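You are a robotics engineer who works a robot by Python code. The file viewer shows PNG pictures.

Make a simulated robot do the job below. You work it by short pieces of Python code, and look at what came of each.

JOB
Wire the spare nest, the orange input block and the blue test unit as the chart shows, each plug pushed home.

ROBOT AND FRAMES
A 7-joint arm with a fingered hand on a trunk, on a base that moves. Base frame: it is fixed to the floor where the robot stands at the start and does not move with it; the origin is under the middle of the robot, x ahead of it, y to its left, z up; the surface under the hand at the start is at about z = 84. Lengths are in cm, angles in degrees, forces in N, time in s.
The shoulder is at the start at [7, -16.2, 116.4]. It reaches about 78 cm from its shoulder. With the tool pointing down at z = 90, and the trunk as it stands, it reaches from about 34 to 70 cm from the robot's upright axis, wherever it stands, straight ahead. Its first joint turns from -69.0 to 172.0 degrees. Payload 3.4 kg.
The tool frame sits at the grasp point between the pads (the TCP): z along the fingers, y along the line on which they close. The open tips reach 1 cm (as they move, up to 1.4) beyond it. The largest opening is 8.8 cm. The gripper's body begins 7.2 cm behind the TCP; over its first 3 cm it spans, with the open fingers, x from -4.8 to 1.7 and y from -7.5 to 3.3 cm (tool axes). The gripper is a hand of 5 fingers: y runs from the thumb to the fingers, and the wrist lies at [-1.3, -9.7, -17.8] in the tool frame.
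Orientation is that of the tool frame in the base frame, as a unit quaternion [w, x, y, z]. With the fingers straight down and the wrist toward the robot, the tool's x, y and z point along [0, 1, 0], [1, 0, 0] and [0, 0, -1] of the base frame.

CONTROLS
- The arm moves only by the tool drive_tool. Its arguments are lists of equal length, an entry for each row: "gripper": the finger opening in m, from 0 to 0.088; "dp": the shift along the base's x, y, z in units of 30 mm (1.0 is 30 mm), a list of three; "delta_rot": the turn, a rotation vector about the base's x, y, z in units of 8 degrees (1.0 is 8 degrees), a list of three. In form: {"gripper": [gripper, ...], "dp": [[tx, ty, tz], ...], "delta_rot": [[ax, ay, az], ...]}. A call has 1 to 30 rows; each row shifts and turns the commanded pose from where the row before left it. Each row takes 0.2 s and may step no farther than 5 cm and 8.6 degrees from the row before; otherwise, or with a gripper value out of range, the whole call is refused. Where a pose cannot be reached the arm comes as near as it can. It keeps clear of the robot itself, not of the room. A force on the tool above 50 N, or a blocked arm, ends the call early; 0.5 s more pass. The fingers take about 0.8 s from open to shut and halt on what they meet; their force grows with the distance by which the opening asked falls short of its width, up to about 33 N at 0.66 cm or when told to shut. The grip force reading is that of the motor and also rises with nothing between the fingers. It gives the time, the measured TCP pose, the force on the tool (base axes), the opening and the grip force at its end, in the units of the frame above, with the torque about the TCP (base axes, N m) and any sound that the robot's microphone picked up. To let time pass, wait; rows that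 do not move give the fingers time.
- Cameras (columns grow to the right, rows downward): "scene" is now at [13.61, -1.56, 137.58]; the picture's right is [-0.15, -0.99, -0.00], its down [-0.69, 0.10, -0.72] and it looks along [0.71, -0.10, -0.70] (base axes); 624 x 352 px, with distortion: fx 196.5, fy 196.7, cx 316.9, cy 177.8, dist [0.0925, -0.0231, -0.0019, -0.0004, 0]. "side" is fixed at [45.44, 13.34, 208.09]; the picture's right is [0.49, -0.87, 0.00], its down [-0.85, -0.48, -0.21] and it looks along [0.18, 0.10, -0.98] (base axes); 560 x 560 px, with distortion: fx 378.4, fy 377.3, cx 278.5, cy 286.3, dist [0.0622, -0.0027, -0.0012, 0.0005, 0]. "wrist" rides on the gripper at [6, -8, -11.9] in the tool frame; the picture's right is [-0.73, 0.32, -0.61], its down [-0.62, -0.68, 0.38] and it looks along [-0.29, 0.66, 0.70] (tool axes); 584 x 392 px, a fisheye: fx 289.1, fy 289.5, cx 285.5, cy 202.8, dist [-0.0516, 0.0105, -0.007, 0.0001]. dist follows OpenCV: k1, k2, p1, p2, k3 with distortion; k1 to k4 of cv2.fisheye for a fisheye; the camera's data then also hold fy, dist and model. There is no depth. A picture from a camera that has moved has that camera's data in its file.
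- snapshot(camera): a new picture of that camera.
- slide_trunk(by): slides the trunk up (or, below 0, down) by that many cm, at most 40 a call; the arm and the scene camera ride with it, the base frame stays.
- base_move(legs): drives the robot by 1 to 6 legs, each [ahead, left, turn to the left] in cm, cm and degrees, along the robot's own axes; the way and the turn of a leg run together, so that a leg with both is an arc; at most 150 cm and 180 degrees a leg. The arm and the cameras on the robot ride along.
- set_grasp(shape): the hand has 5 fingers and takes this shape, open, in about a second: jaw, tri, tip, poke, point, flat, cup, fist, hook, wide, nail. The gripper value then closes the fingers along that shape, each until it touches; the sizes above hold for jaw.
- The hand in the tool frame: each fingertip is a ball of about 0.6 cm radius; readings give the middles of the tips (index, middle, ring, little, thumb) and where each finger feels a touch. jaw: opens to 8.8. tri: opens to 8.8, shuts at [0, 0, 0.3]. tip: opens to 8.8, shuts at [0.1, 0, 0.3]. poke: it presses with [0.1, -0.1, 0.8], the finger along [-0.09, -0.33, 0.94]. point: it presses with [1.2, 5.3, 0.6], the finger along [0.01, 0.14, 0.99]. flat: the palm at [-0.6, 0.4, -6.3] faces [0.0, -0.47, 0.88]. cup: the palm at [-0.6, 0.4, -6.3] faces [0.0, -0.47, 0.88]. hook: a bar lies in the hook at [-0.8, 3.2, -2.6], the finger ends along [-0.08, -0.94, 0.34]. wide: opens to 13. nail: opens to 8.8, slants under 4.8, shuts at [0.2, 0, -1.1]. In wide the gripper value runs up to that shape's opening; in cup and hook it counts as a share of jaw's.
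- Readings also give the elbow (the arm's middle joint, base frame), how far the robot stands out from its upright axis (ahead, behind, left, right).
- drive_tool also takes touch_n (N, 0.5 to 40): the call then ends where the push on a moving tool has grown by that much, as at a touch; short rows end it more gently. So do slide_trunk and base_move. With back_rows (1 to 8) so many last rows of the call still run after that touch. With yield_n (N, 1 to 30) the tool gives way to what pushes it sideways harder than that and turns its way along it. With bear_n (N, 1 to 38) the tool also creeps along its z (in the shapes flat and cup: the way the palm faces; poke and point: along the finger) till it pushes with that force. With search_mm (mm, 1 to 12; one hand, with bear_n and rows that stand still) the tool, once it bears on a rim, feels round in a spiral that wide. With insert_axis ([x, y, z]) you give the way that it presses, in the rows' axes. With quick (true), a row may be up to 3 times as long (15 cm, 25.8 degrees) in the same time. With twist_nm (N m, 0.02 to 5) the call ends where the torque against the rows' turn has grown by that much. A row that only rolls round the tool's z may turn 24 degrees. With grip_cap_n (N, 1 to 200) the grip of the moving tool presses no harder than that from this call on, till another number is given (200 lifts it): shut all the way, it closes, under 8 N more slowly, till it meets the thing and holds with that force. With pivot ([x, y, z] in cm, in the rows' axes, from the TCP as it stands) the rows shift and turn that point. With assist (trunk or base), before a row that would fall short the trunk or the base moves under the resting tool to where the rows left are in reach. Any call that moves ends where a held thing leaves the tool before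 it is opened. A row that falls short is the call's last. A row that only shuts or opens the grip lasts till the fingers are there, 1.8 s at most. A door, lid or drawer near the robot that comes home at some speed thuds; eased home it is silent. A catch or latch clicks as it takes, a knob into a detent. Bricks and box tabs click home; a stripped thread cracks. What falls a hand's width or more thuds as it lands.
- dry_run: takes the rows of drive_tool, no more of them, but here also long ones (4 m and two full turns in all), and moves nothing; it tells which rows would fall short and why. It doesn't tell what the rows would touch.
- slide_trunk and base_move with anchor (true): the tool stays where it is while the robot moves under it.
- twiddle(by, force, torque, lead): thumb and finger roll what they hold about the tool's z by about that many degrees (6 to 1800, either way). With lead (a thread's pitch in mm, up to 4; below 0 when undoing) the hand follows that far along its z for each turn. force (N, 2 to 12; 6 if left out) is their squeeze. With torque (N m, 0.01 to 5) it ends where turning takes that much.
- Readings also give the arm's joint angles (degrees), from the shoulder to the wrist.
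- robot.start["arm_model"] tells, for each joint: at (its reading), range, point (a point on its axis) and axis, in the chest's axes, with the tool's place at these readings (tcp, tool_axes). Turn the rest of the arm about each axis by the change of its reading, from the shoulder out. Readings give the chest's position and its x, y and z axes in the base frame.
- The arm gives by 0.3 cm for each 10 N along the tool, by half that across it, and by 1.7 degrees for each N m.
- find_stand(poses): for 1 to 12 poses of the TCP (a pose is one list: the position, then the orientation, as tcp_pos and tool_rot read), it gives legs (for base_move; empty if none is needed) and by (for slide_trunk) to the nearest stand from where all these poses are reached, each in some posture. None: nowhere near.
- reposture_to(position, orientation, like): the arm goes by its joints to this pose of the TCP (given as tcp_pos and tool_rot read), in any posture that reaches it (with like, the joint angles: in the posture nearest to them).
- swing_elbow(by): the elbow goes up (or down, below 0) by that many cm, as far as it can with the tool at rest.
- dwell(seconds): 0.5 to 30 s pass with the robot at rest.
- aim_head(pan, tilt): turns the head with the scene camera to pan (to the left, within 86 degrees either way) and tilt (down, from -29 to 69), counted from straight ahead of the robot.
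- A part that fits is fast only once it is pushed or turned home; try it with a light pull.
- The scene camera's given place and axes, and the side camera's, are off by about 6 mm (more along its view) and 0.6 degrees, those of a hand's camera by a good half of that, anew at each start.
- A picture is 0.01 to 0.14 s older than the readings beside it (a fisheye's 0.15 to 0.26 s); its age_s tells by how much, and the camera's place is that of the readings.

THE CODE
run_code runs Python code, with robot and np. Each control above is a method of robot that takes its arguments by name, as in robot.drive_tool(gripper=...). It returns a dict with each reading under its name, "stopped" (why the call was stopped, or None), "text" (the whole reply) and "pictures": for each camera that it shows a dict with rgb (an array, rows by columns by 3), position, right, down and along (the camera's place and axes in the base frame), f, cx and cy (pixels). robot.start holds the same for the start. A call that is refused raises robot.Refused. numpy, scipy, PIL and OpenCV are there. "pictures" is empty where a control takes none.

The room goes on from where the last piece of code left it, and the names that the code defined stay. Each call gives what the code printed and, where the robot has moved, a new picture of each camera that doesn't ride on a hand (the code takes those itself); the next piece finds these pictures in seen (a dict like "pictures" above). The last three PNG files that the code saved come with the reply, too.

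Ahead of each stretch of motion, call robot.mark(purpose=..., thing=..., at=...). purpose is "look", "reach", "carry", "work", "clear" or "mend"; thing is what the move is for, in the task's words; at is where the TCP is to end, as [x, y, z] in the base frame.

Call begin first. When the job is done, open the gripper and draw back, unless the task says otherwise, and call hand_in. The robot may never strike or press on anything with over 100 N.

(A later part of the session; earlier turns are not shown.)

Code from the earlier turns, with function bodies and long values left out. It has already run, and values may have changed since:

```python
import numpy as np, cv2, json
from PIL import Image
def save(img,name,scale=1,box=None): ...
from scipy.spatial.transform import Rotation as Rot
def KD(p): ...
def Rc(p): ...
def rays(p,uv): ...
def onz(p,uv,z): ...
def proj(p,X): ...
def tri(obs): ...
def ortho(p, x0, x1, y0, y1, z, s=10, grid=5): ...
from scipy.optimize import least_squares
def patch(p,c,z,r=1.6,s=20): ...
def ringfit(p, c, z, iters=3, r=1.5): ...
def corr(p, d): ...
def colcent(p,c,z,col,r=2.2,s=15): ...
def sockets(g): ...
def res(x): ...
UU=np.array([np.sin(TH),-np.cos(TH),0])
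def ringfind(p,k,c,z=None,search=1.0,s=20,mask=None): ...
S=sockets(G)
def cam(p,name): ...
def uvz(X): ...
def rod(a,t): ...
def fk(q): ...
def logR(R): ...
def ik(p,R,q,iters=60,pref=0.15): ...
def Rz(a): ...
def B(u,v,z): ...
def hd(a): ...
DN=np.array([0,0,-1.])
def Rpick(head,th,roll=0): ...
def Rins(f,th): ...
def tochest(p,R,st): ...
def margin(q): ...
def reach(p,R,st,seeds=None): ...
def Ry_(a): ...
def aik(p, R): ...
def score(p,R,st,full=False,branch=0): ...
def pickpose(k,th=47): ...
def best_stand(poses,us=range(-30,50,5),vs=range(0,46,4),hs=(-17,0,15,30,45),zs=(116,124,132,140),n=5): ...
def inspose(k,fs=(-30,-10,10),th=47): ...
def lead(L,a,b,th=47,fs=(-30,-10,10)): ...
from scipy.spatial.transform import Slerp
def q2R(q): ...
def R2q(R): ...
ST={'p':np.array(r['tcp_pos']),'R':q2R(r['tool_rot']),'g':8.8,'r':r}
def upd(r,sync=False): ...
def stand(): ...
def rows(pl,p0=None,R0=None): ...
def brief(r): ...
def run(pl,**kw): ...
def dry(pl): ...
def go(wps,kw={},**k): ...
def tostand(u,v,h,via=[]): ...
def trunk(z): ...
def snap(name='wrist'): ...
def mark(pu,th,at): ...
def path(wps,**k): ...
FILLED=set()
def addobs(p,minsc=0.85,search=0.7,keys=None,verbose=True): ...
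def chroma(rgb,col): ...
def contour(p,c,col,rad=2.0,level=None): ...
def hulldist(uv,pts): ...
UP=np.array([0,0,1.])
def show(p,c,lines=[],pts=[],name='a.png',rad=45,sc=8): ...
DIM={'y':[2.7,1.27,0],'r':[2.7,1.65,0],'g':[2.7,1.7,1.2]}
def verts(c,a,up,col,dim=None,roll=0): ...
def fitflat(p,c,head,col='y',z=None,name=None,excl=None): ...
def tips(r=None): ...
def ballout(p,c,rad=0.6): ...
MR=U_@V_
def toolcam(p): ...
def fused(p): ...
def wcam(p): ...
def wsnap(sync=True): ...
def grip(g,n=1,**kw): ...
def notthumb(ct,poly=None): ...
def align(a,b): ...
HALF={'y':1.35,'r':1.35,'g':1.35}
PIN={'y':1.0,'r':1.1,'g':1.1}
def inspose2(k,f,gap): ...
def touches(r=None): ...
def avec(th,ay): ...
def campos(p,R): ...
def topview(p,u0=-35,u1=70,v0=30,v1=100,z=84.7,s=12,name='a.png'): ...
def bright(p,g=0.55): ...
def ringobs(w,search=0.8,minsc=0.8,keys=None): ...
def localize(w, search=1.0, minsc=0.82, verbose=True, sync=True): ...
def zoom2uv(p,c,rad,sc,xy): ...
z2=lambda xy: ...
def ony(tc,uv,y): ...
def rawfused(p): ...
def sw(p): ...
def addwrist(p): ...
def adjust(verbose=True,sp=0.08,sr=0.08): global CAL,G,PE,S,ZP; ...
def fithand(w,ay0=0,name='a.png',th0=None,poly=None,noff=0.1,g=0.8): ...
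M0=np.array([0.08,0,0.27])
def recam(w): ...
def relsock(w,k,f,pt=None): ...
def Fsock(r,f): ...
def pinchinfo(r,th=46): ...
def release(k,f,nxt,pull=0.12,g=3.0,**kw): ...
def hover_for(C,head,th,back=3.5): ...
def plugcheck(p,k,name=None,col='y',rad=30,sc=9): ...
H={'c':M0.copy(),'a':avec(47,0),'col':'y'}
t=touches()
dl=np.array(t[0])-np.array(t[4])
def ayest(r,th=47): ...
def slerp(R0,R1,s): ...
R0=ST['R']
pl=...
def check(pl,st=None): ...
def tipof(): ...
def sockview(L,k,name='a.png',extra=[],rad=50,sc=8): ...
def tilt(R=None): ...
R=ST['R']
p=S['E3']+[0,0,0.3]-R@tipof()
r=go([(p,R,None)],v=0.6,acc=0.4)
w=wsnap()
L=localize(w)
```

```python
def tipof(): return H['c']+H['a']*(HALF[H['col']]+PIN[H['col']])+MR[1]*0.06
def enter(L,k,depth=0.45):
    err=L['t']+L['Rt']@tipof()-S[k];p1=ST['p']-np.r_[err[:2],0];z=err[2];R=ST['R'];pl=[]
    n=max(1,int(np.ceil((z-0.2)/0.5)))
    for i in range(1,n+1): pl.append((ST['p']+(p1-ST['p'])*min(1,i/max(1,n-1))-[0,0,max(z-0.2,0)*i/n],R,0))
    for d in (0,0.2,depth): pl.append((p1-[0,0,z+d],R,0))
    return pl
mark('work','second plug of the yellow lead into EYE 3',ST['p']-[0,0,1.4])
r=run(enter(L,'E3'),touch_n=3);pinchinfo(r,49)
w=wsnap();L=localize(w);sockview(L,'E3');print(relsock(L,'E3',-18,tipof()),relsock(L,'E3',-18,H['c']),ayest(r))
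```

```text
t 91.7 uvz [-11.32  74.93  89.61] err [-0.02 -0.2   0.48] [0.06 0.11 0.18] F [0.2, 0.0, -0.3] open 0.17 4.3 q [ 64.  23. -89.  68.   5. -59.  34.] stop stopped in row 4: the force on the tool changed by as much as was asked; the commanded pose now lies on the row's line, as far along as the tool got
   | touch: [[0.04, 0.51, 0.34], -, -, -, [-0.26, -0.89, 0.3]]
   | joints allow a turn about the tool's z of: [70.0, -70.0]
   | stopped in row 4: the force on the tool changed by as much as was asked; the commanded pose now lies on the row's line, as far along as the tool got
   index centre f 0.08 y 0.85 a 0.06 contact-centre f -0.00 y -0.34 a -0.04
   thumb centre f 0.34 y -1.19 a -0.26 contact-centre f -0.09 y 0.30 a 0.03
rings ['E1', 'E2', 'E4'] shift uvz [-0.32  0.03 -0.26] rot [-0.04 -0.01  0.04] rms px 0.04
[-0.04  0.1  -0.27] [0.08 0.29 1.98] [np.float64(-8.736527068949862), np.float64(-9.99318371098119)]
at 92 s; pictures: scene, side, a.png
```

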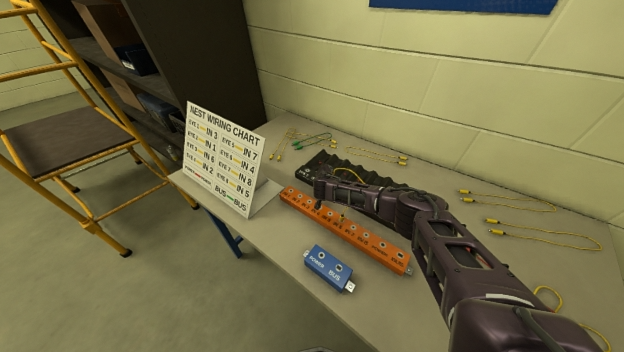

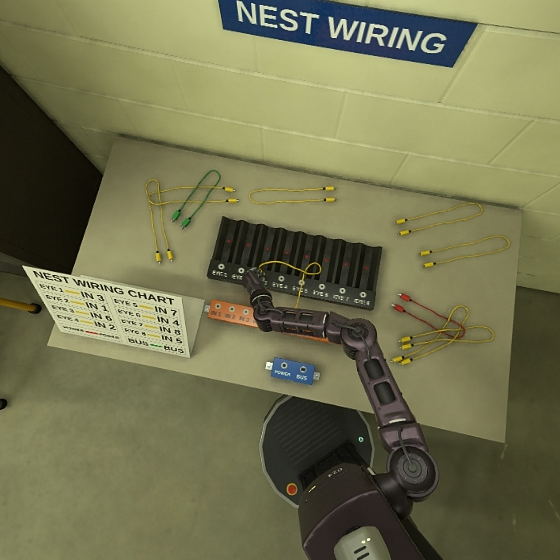

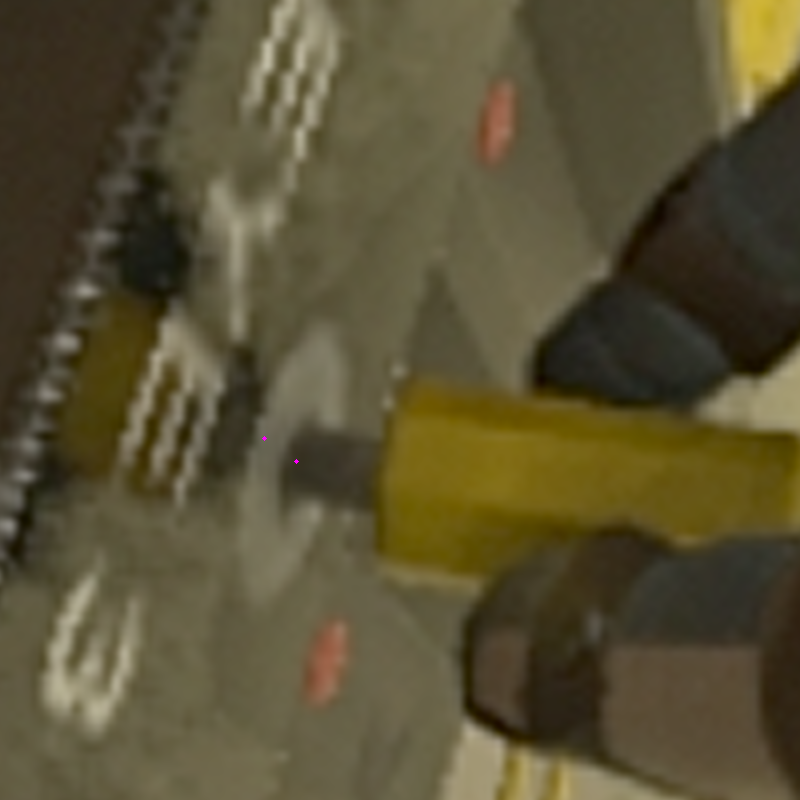

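```python
def pinchmid(r=None):
    t=touches(r);return (np.array(t[0])+np.array(t[4]))/2 if t and t[0] and t[4] else H['c']
def upright(L,k,R1=None,n=5,m=None):
    m=pinchmid() if m is None else m;R0=ST['R'];R1=R0 if R1 is None else R1
    c0=ST['p']+R0@m;e=L['t']+L['Rt']@m-S[k];c1=c0-np.r_[e[:2],0];pl=[]
    for s in np.minimum(1,np.arange(1,n+1)/(n-2)):
        R=slerp(R0,R1,s);pl.append((c0+(c1-c0)*s-R@m,R,0))
    return pl
def report(r,k,f,th,name='a.png'):
    pinchinfo(r,th);w=wsnap();L=localize(w)
    print('F(f,y,z)',Fsock(r,f),'pinch rel socket',relsock(L,k,f,pinchmid(r)),'ay',np.round(ayest(r,th),1))
    if name: tc=toolcam(L);show(bright(tc,0.65),M0+H['a']*0.5,[],[proj(L,S[k]+np.outer([0,0.5,2.7],UP))],name,rad=50,sc=7)
    return L
r=run(upright(L,'E3',Rins(-18,49),m=np.array([-0.1,-0.18,0.33])),bear_n=5,insert_axis=[0,0,-1],grip_cap_n=9)
L=report(r,'E3',-18,49)
```

```text
t 93.2 uvz [-10.92  74.76  89.43] err [-0.09 -0.4   0.13] [ 0.11 -0.03 -0.23] F [-1.6, 4.0, 4.0] open 0.21 8.6 q [ 64.  23. -89.  67.   8. -60.  31.] stop None
   | mean force: [-0.26, 4.18, 4.31]
   | touch: [[0.59, 0.66, 0.52], -, -, -, [-0.19, -0.66, 0.18]]
   | joints allow a turn about the tool's z of: [60.0, -70.0]
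   index centre f -0.25 y 0.88 a 0.63 contact-centre f 0.10 y -0.22 a -0.08
   thumb centre f 0.13 y -0.79 a -0.30 contact-centre f -0.02 y 0.13 a 0.04
rings ['E1', 'E2', 'E4', 'I4'] shift uvz [-0.41  0.03 -0.21] rot [ 0.1  -0.07  0.04] rms px 0.23
F(f,y,z) [-0.32  4.18  4.31] pinch rel socket [-0.33  0.22  1.62] ay [-29.2 -31.6]
at 94 s; pictures: scene, side, a.png
```

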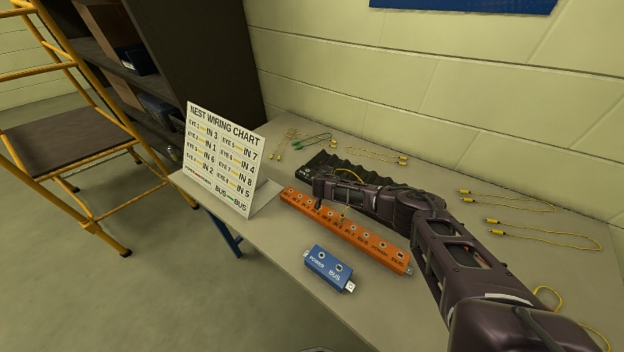

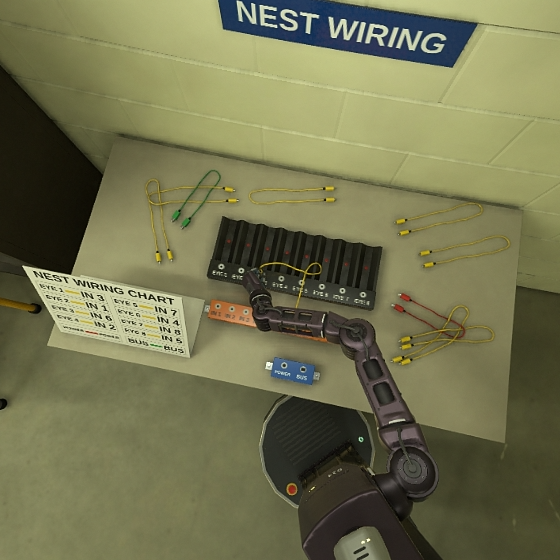

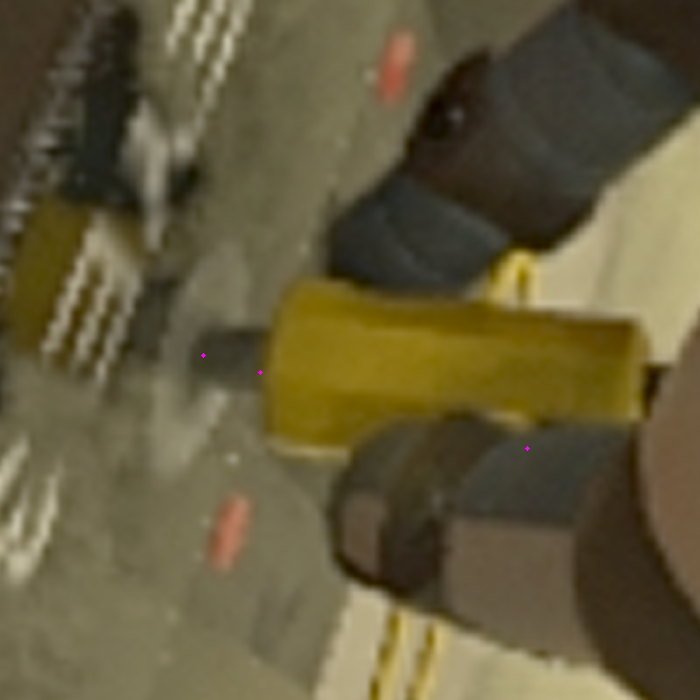

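```python
MN=np.array([0.06,-0.08,0.29])   # where the tips meet when unloaded
print(relsock(L,'E3',-18,MN))
R=ST['R'];e=L['t']+L['Rt']@MN-S['E3'];p0=ST['p'].copy()
p1=p0-np.r_[e[:2],0]+hd(-18+90)*0.08+[0,0,0.1]     # the arm is sprung 0.08 to the left, 0.1 up
print(uvz(p1-p0))
r=run([(p0+(p1-p0)*s,R,0) for s in (0,0.3,0.6,1,1,1)],grip_cap_n=1.5)
L=report(r,'E3',-18,49);print(relsock(L,'E3',-18,MN))
```

```text
[-0.28  0.14  1.76]
[0.15 0.25 0.1 ]
t 95.2 uvz [-10.71  75.15  89.27] err [ 0.2  -0.47  0.01] [-0.38  0.02 -0.18] F [0.0, 0.4, 0.6] open 0.14 2.2 q [ 64.  23. -89.  67.   8. -60.  31.] stop None
   | mean force: [-0.25, 0.53, 0.68]
   | touch: [[0.18, 0.54, 0.55], -, -, -, [-0.31, -0.89, 0.29]]
   | joints allow a turn about the tool's z of: [70.0, -70.0]
   index centre f 0.22 y 0.91 a 0.08 contact-centre f -0.07 y -0.37 a 0.18
   thumb centre f 0.29 y -1.29 a -0.26 contact-centre f -0.02 y 0.40 a -0.02
rings ['E1', 'E2', 'E4'] shift uvz [-0.25  0.04 -0.25] rot [ 0.02  0.01 -0.  ] rms px 0.02
F(f,y,z) [-0.26  0.53  0.68] pinch rel socket [ 0.34 -0.17  1.7 ] ay [ -8.9 -20.7]
[ 0.16 -0.07  1.69]
at 95 s; pictures: scene, side, a.png
```

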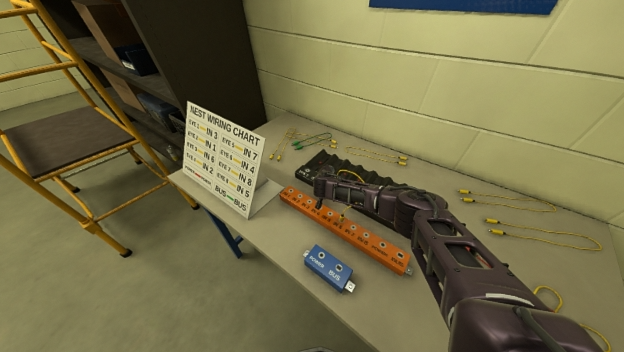

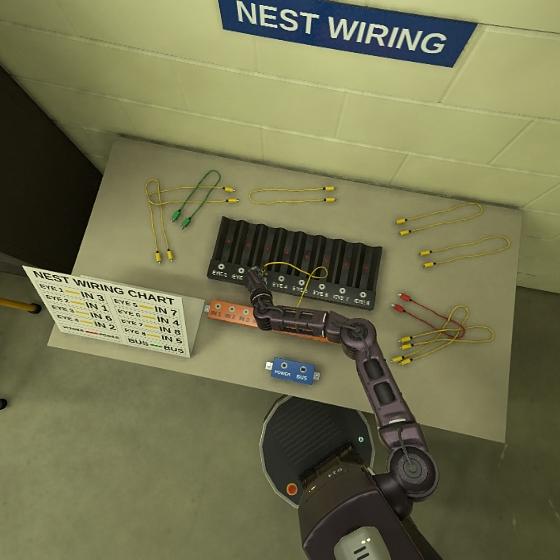

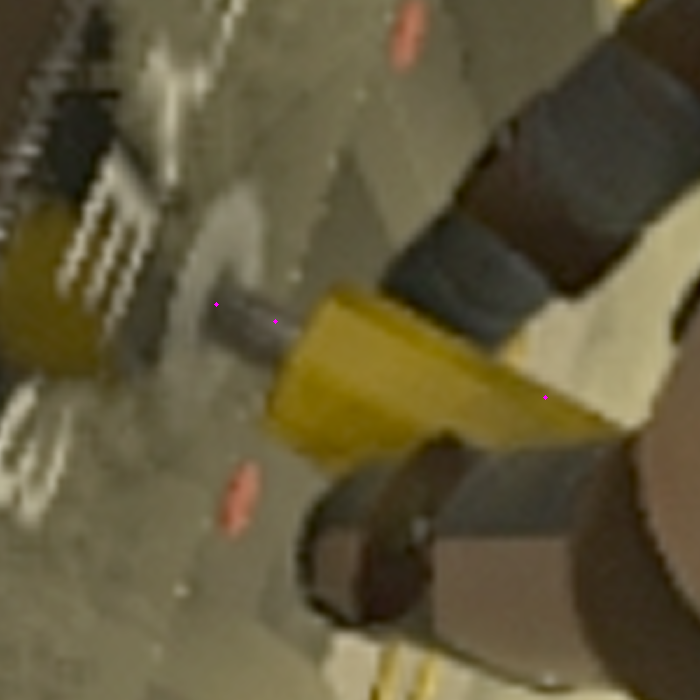

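```python
R=ST['R'];p0=ST['p'].copy();dv=-hd(-18)*0.33+hd(72)*0.15
r=run([(p0+dv*s-[0,0,0.1*s],R,0) for s in (0.3,0.6,1,1,1)],grip_cap_n=4,bear_n=3,insert_axis=[0,0,-1])
L=report(r,'E3',-18,49);print(relsock(L,'E3',-18,MN))
```

```text
t 96.8 uvz [-11.02  74.65  89.19] err [-0.2  -0.32  0.21] [ 0.25 -0.17  0.  ] F [0.6, 1.0, 4.3] open 0.0 3.8 q [ 64.  22. -89.  67.   8. -60.  31.] stop None
   | mean force: [0.49, 0.97, 2.84]
   | touch: [[0.08, 0.65, 0.56], -, -, -, [-0.55, -0.77, 0.31]]
   | joints allow a turn about the tool's z of: [60.0, -70.0]
   index centre f 0.16 y 0.92 a 0.17 contact-centre f 0.06 y -0.27 a 0.02
   thumb centre f 0.38 y -1.25 a -0.37 contact-centre f 0.07 y 0.48 a -0.08
rings ['E1', 'E2', 'E4', 'I4'] shift uvz [-0.3   0.08 -0.2 ] rot [ 0.01 -0.07  0.06] rms px 0.13
F(f,y,z) [0.48 0.98 2.84] pinch rel socket [0.07 0.1  1.73] ay [-14.  -24.2]
[-0.24  0.08  1.6 ]
at 97 s; pictures: scene, side, a.png
```

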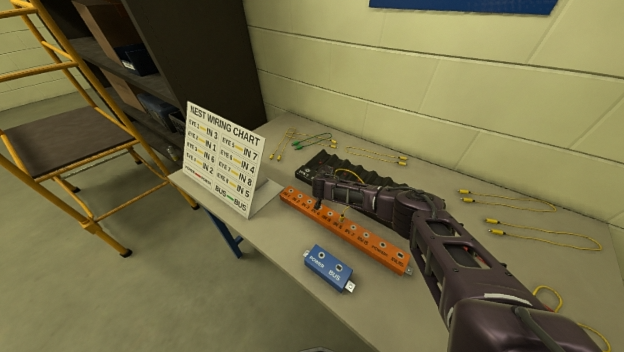

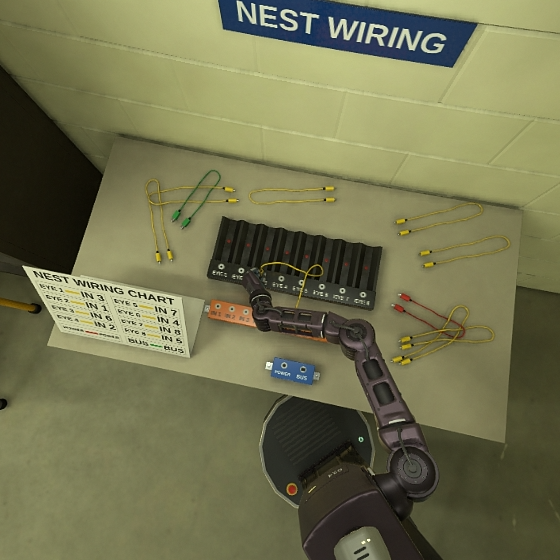

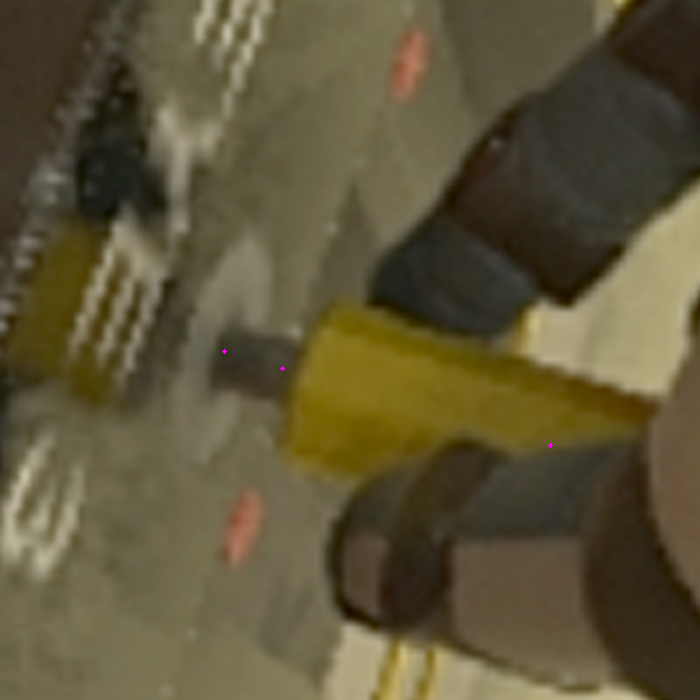

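```python
r=grip(0.8,4,grip_cap_n=5)
L=report(r,'E3',-18,49);print(relsock(L,'E3',-18,MN),r['fingertips'])
```

```text
t 98.1 uvz [-10.95  74.73  89.12] err [-0.03 -0.37  0.13] [-0.18  0.35 -0.09] F [0.7, 0.3, -0.2] open 0.73 0.0 q [ 64.  22. -89.  67.   8. -60.  31.] stop None
   | mean force: [0.16, 0.32, 1.09]
   | joints allow a turn about the tool's z of: [60.0, -70.0]
rings ['E1', 'E2', 'E4', 'I4'] shift uvz [-0.2   0.08 -0.28] rot [ 0.02 -0.09  0.03] rms px 0.18
F(f,y,z) [0.16 0.32 1.09] pinch rel socket [ 0.09 -0.14  1.57] ay [-8.4]
[-0.19 -0.    1.5 ] [[0.04, 1.46, 0.5], [-0.67, -0.24, -4.43], [-2.1, -0.49, -5.13], [-3.15, -0.67, -5.56], [-0.36, -1.33, 0.33]]
at 98 s; pictures: scene, side, a.png
```

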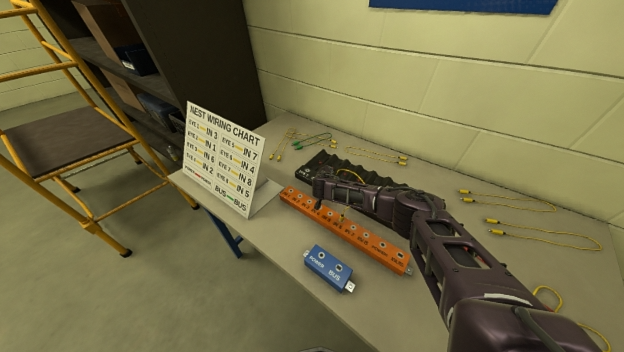

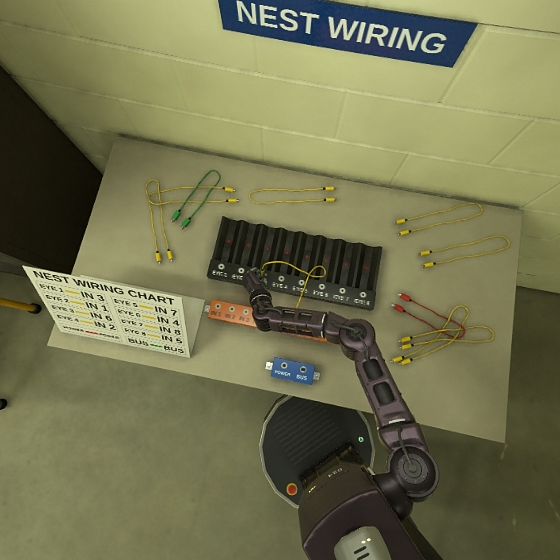

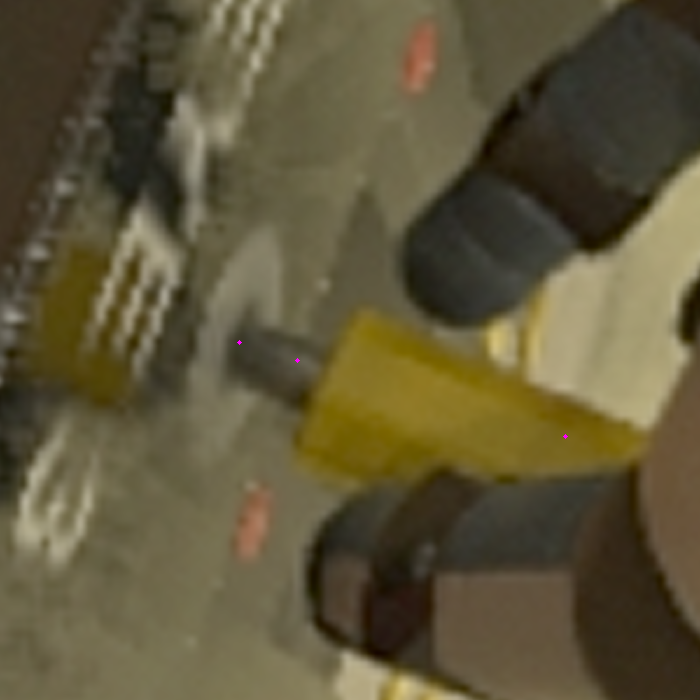

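```python
def goal(k,f,df,dy,z,R=None,m=None): return S[k]+hd(f)*df+hd(f+90)*dy+[0,0,z]-(ST['R'] if R is None else R)@(MN if m is None else m)
R=ST['R'];p0=ST['p'].copy();p=goal('E3',-18,0.2,-0.13,1.95)
mark('mend','second plug of the yellow lead in EYE 3',p)
r=run([(p0+(p-p0)*0.3,R,2.4),(p0+(p-p0)*0.8,R,2.4),(p,R,2.4)]);print(r['fingertips'])
L=report(r,'E3',-18,49);print(relsock(L,'E3',-18,MN))
```

```text
t 99.0 uvz [-10.89  75.23  89.61] err [ 0.03 -0.06  0.26] [-0.02  0.12 -0.05] F [0.2, -0.8, -0.6] open 2.27 0.0 q [ 64.  23. -89.  67.   8. -60.  30.] stop None
   | joints allow a turn about the tool's z of: [70.0, -70.0]
[[0.01, 1.88, 0.4], [-0.67, -0.16, -4.08], [-2.09, -0.66, -4.75], [-2.96, -0.65, -5.17], [-0.14, -1.89, 0.27]]
rings ['E1', 'E2', 'E4'] shift uvz [-0.23  0.01 -0.31] rot [-0.   -0.    0.04] rms px 0.06
F(f,y,z) [ 0.21 -0.8  -0.6 ] pinch rel socket [ 0.49 -0.16  1.95] ay [-3.]
[ 0.21 -0.02  1.88]
at 99 s; pictures: scene, side, a.png
```

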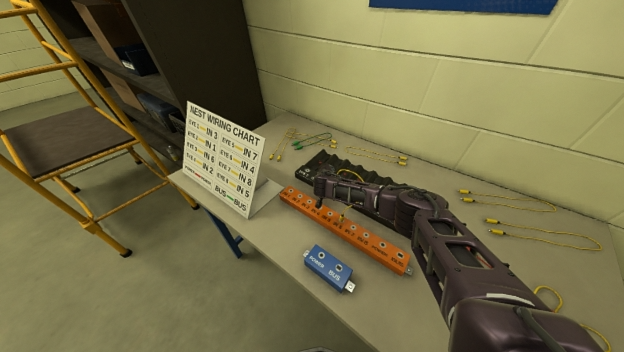

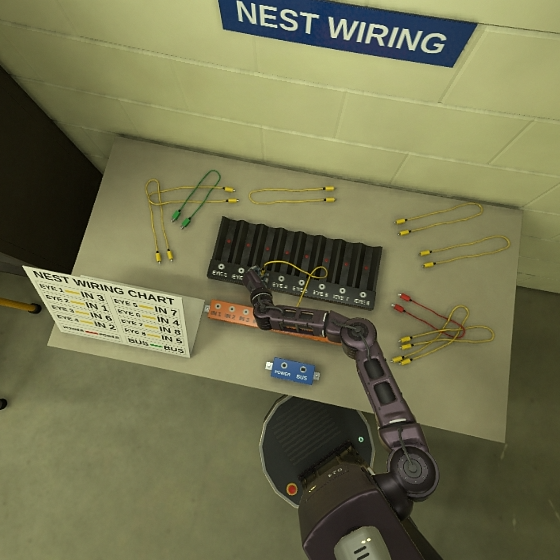

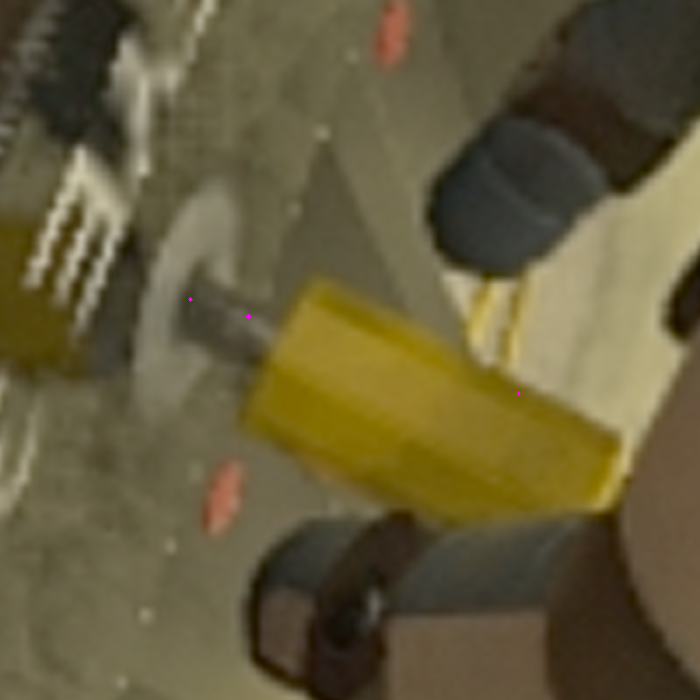

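```python
sd=snap('side');sc=snap('scene');tc=toolcam(L)
def fitstand(L,k,f,col='y',name='a.png',poly=None,x0=(5,0.01,0.6),fixray=None):
    # plug pivoting about the socket mouth: lean along f, lean along y, gap
    def pose(x):
        a=DN-hd(f)*np.tan(np.radians(x[0]))-hd(f+90)*np.tan(np.radians(x[1]));a/=np.linalg.norm(a);return S[k]-a*(x[2]+HALF[col]),a
    c,a=pose(x0);ct=contour(bright(L,0.8),c,col);ct=ct[notthumb(ct,poly)]
    V=lambda x:proj(L,verts(*pose(x),hd(f),col,[DIM[col][0],DIM[col][1]+0.06,DIM[col][2]]))
    s=least_squares(lambda x:hulldist(V(x),ct)[0]/0.5,x0,loss='cauchy',f_scale=1.5,jac='3-point',x_scale=[10,10,1]);x=s.x
    print('lean f %.1f y %.1f gap %.2f'%tuple(x),'res %.2f'%np.median(np.abs(s.fun*.5)))
    im=show(bright(L,0.7),pose(x)[0],[hulldist(V(x),ct)[1]],[ct],name,rad=45,sc=6)
    return x,pose(x),im
PO=np.array([[245,300],[248,280],[270,274],[282,277],[303,272],[306,250],[325,222],[330,310]],np.float32)
x,(c,a),im=fitstand(L,'E3',-18,name=None,poly=PO,x0=(15,0.01,0.7))
Image.fromarray(np.hstack([im,show(sd,S['E3'],[],[proj(sd,[S['E3'],c,c-a*1.35,c-a*2.35])],None,rad=15,sc=18)])).save('a.png')
```

```text
lean f 14.8 y -5.7 gap 0.81 res 0.35
at 99 s; pictures: a.png
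```

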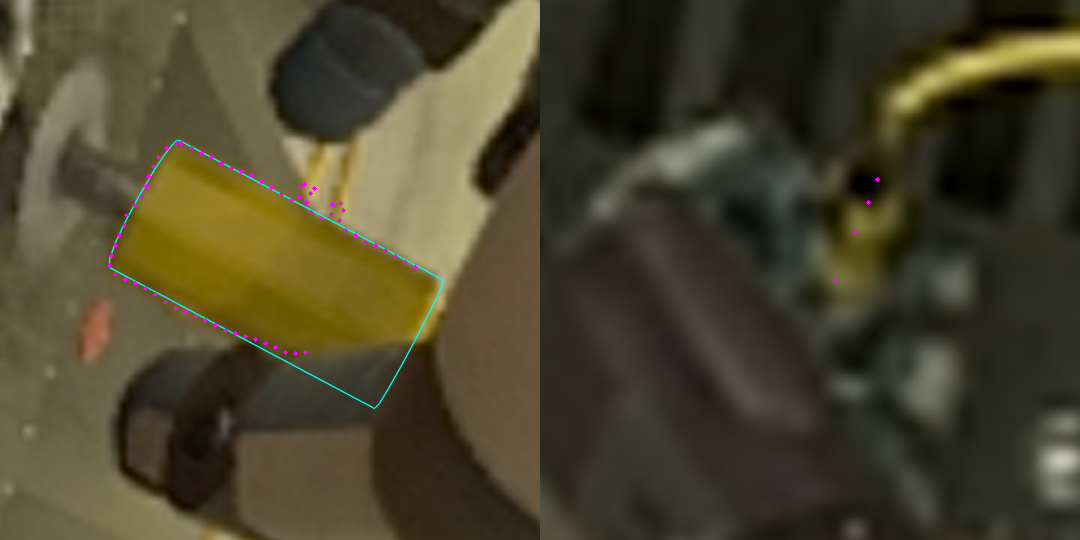

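```python
R=ST['R'];p0=ST['p'].copy();p=c-R@MN
r=run([((p0+p)/2,R,2.4),(p,R,2.4),(p,R,0),(p,R,0),(p,R,0)],grip_cap_n=5);pinchinfo(r,49)
mark('work','second plug of the yellow lead into EYE 3',goal('E3',-18,0,0,1.3))
m=pinchmid();dv=-(p+R@m-S['E3']);dv[2]=-0.1;print(dv@hd(-18),dv@hd(72))
r=run([(p+dv*s,R,0) for s in (0.25,0.5,0.75,1,1,1)],bear_n=3,insert_axis=[0,0,-1])
L=report(r,'E3',-18,49);print(relsock(L,'E3',-18,MN))
```

```text
t 101.3 uvz [-10.51  75.45  89.79] err [ 0.01 -0.28  0.31] [ 0.12  0.03 -0.05] F [0.0, 0.4, 1.5] open 0.8 4.8 q [ 64.  24. -89.  68.   8. -60.  30.] stop None
   | mean force: [0.62, 0.68, 0.51]
   | touch: [[0.11, 0.65, 0.37], -, -, -, [-0.02, -0.67, 0.14]]
   | joints allow a turn about the tool's z of: [70.0, -70.0]
   index centre f 0.09 y 0.97 a 0.05 contact-centre f -0.03 y -0.32 a 0.04
   thumb centre f -0.00 y -1.24 a -0.11 contact-centre f -0.03 y 0.57 a -0.05
-0.5346305247652983 0.13695228411038343
t 102.9 uvz [-10.7   75.16  89.65] err [ 0.2  -0.32  0.27] [ 0.01 -0.23 -0.1 ] F [1.8, -0.1, 3.0] open 0.8 4.6 q [ 64.  23. -89.  68.   8. -60.  30.] stop None
   | mean force: [1.86, 0.35, 3.13]
   | touch: [[0.14, 0.74, 0.37], -, -, -, [-0.05, -0.75, 0.21]]
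   | joints allow a turn about the tool's z of: [70.0, -70.0]
   index centre f 0.09 y 0.97 a 0.05 contact-centre f -0.05 y -0.23 a 0.06
   thumb centre f 0.10 y -1.20 a -0.21 contact-centre f -0.06 y 0.45 a 0.07
rings ['E1', 'E2', 'E4'] shift uvz [-0.27  0.12 -0.22] rot [0.04 0.01 0.  ] rms px 0.07
F(f,y,z) [1.85 0.38 3.13] pinch rel socket [ 0.22 -0.02  2.08] ay [-6.7 -9.5]
[ 0.21 -0.1   2.07]
at 103 s; pictures: scene, side, a.png
```

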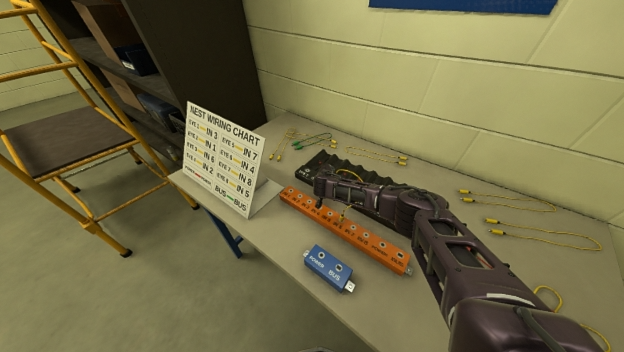

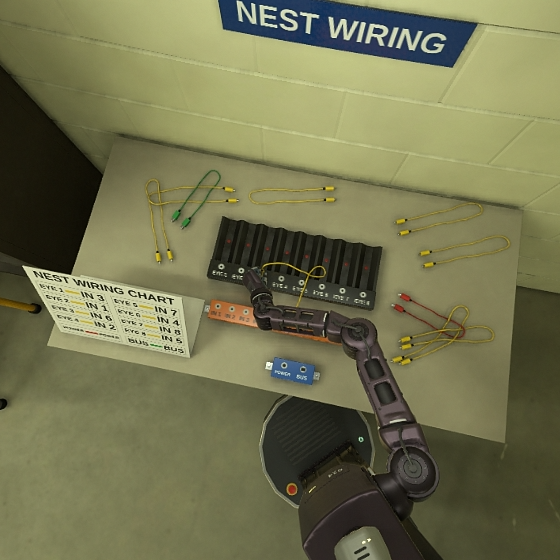

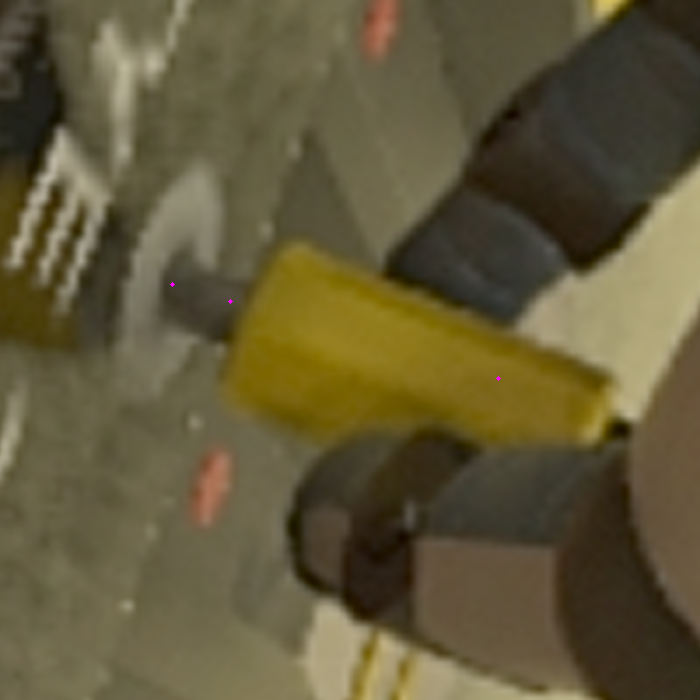

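```python
R=ST['R'];p=ST['p'].copy();dv=-hd(-18)*0.3
r=run([(p+dv*s,R,0) for s in (0.5,1,1)],bear_n=3,insert_axis=[0,0,-1])
R=ST['R'];p=ST['p'].copy()
r=run([(p,R,0)]*6,bear_n=10,insert_axis=[0,0,-1],grip_cap_n=13)
L=report(r,'E3',-18,49);print(relsock(L,'E3',-18,MN))
```

```text
t 103.8 uvz [-10.77  74.69  89.85] err [-0.17 -0.38  0.39] [-0.08 -0.02 -0.03] F [0.2, -0.3, 2.5] open 0.78 4.7 q [ 64.  23. -89.  68.   8. -61.  30.] stop None
   | touch: [[0.11, 0.59, 0.38], -, -, -, [0.03, -0.73, 0.28]]
   | joints allow a turn about the tool's z of: [70.0, -70.0]
t 105.2 uvz [-10.94  74.76  89.37] err [ 0.02  0.19 -0.48] [ 0.15 -0.   -0.06] F [0.6, -0.3, 8.6] open 0.59 12.7 q [ 64.  23. -89.  67.   7. -60.  31.] stop None
   | mean force: [0.73, 0.33, 5.72]
   | touch: [[0.08, 0.66, 0.4], -, -, -, [-0.04, -0.71, 0.23]]
   | joints allow a turn about the tool's z of: [60.0, -70.0]
   index centre f 0.09 y 0.97 a 0.05 contact-centre f 0.01 y -0.31 a 0.03
   thumb centre f 0.12 y -1.10 a -0.14 contact-centre f -0.07 y 0.39 a 0.02
rings ['E1', 'E2', 'E4', 'I4'] shift uvz [-0.32  0.01 -0.14] rot [ 0.03 -0.08  0.06] rms px 0.16
F(f,y,z) [0.73 0.34 5.72] pinch rel socket [-0.22  0.02  1.82] ay [-5.1 -8.4]
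[-0.26 -0.03  1.8 ]
at 105 s; pictures: scene, side, a.png
```

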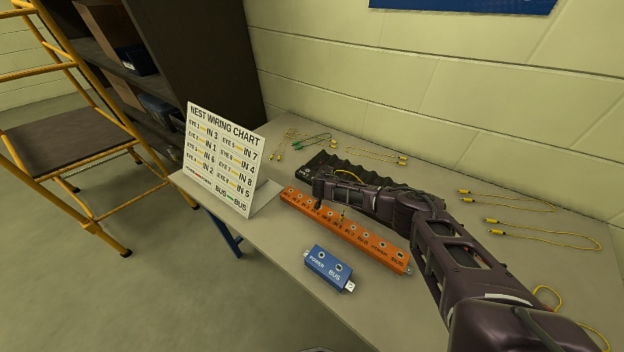

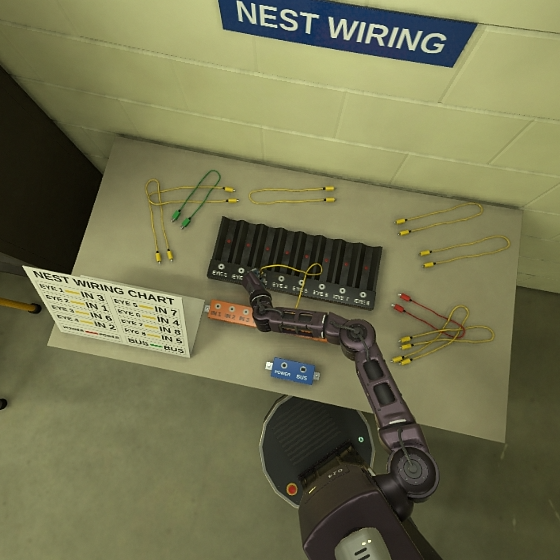

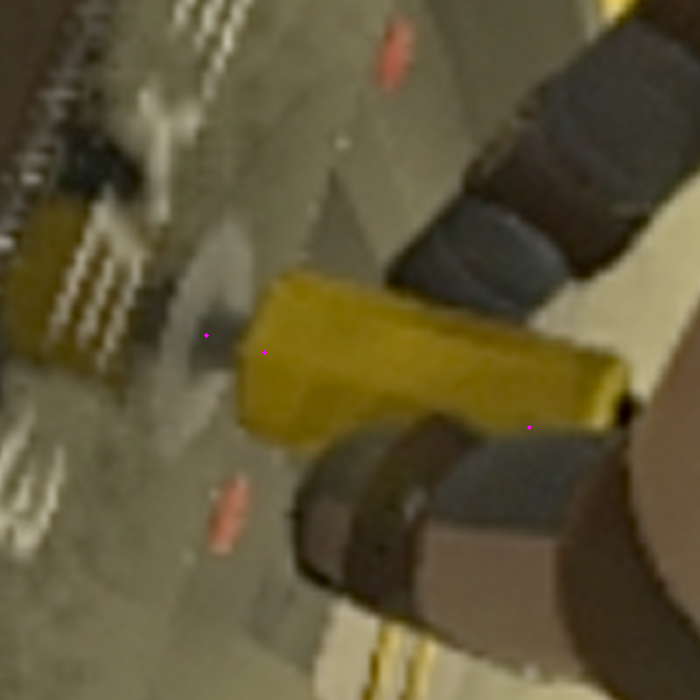

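```python
R=ST['R'];p=ST['p'].copy();dv=hd(-18)*0.17
r=run([(p+dv*s,R,0) for s in (0.5,1,1,1,1,1,1,1)],bear_n=18,insert_axis=[0,0,-1],grip_cap_n=18)
L=report(r,'E3',-18,49)
```

```text
t 107.1 uvz [-10.87  74.74  88.74] err [-0.14 -0.33 -0.46] [ 0.48 -0.16  0.02] F [0.6, 1.1, 17.2] open 0.7 18.0 q [ 63.  22. -89.  65.   6. -59.  31.] stop None
   | mean force: [0.24, -0.13, 12.49]
   | touch: [[0.02, 0.73, 0.3], -, -, -, [-0.14, -0.71, 0.12]]
   | joints allow a turn about the tool's z of: [60.0, -60.0]
   | heard: snap
   index centre f 0.06 y 0.90 a 0.01 contact-centre f 0.00 y -0.17 a -0.04
   thumb centre f -0.04 y -1.02 a -0.22 contact-centre f 0.07 y 0.31 a -0.05
rings ['E1', 'E2', 'E4', 'I4'] shift uvz [-0.28  0.13 -0.25] rot [-0.05 -0.04 -0.05] rms px 0.11
F(f,y,z) [ 0.24 -0.13 12.49] pinch rel socket [-0.16  0.07  1.24] ay [-6.8 -9.4]
at 107 s; pictures: scene, side, a.png
```

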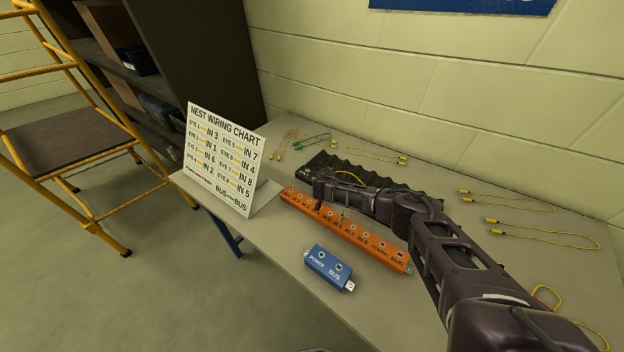

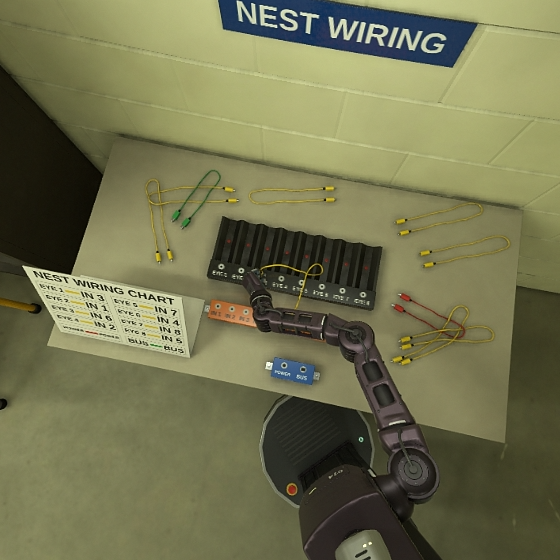

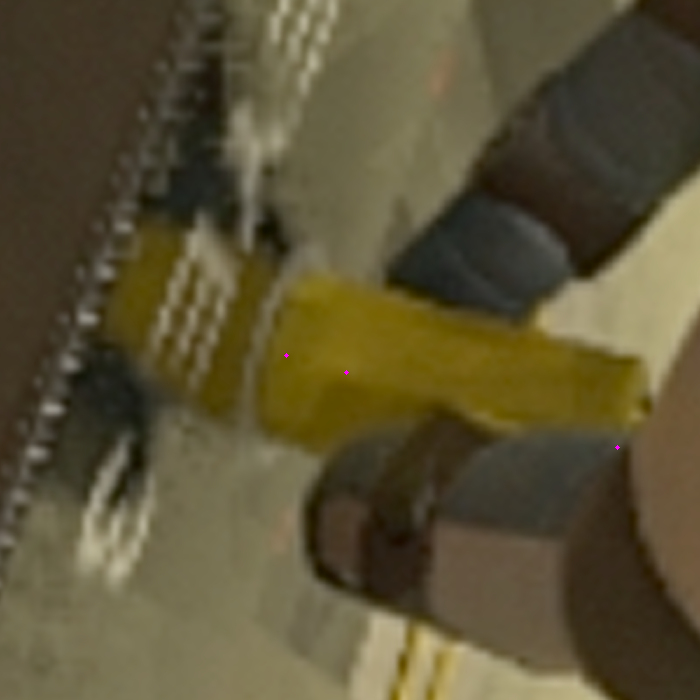

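```python
def pullcheck(k,f,what):
    mark('work','light pull on the plug in '+what,ST['p']+[0,0,0.6])
    r=grip(0,6,bear_n=3,insert_axis=[0,0,1],grip_cap_n=11);L=localize(wsnap(),verbose=False)
    print('pull F',r['wrist_force'],'pinch height',relsock(L,k,f,pinchmid(r)));FILLED.add(k);return L
L=pullcheck('E3',-18,'EYE 3')
up=ST['p']-hd(-18)*8+[0,0,15]
mark('clear','plug in EYE 3',up)
r=run(release('E3',-18,[(up,None,None)],pull=0,v=3))
w=wsnap();L=localize(w);sd=snap('side');sc=snap('scene')
save(w['rgb'],'a.png',2);topview(sd,-30,70,35,100,s=11,name='b.png');
```

```text
t 108.8 uvz [-10.69  74.94  89.75] err [ 0.2  -0.46  1.26] [-0.58  0.43 -0.03] F [0.5, 1.2, -4.4] open 0.58 10.6 q [ 64.  24. -88.  68.   8. -61.  30.] stop None
   | mean force: [0.51, 1.09, 0.69]
   | touch: [[0.6, 0.58, 0.41], -, -, -, [0.55, -0.74, 0.4]]
   | joints allow a turn about the tool's z of: [70.0, -70.0]
pull F [0.5, 1.2, -4.4] pinch height [-0.28 -0.11  1.57]
t 112.5 uvz [-13.56  67.42 104.92] err [0.01 0.05 0.49] [0.28 0.19 0.04] F [0.2, 1.2, 1.3] open 3.01 0.1 q [  90.   22. -102.   90.   30.  -81.   36.] stop None
   | joints allow a turn about the tool's z of: [30.0, -90.0]
rings ['E1', 'E2', 'E4', 'E5', 'I1', 'I2', 'I3'] shift uvz [-0.2   0.12 -0.35] rot [ 0.07 -0.11  0.19] rms px 0.10
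at 113 s; pictures: scene, side, a.png, b.png
```

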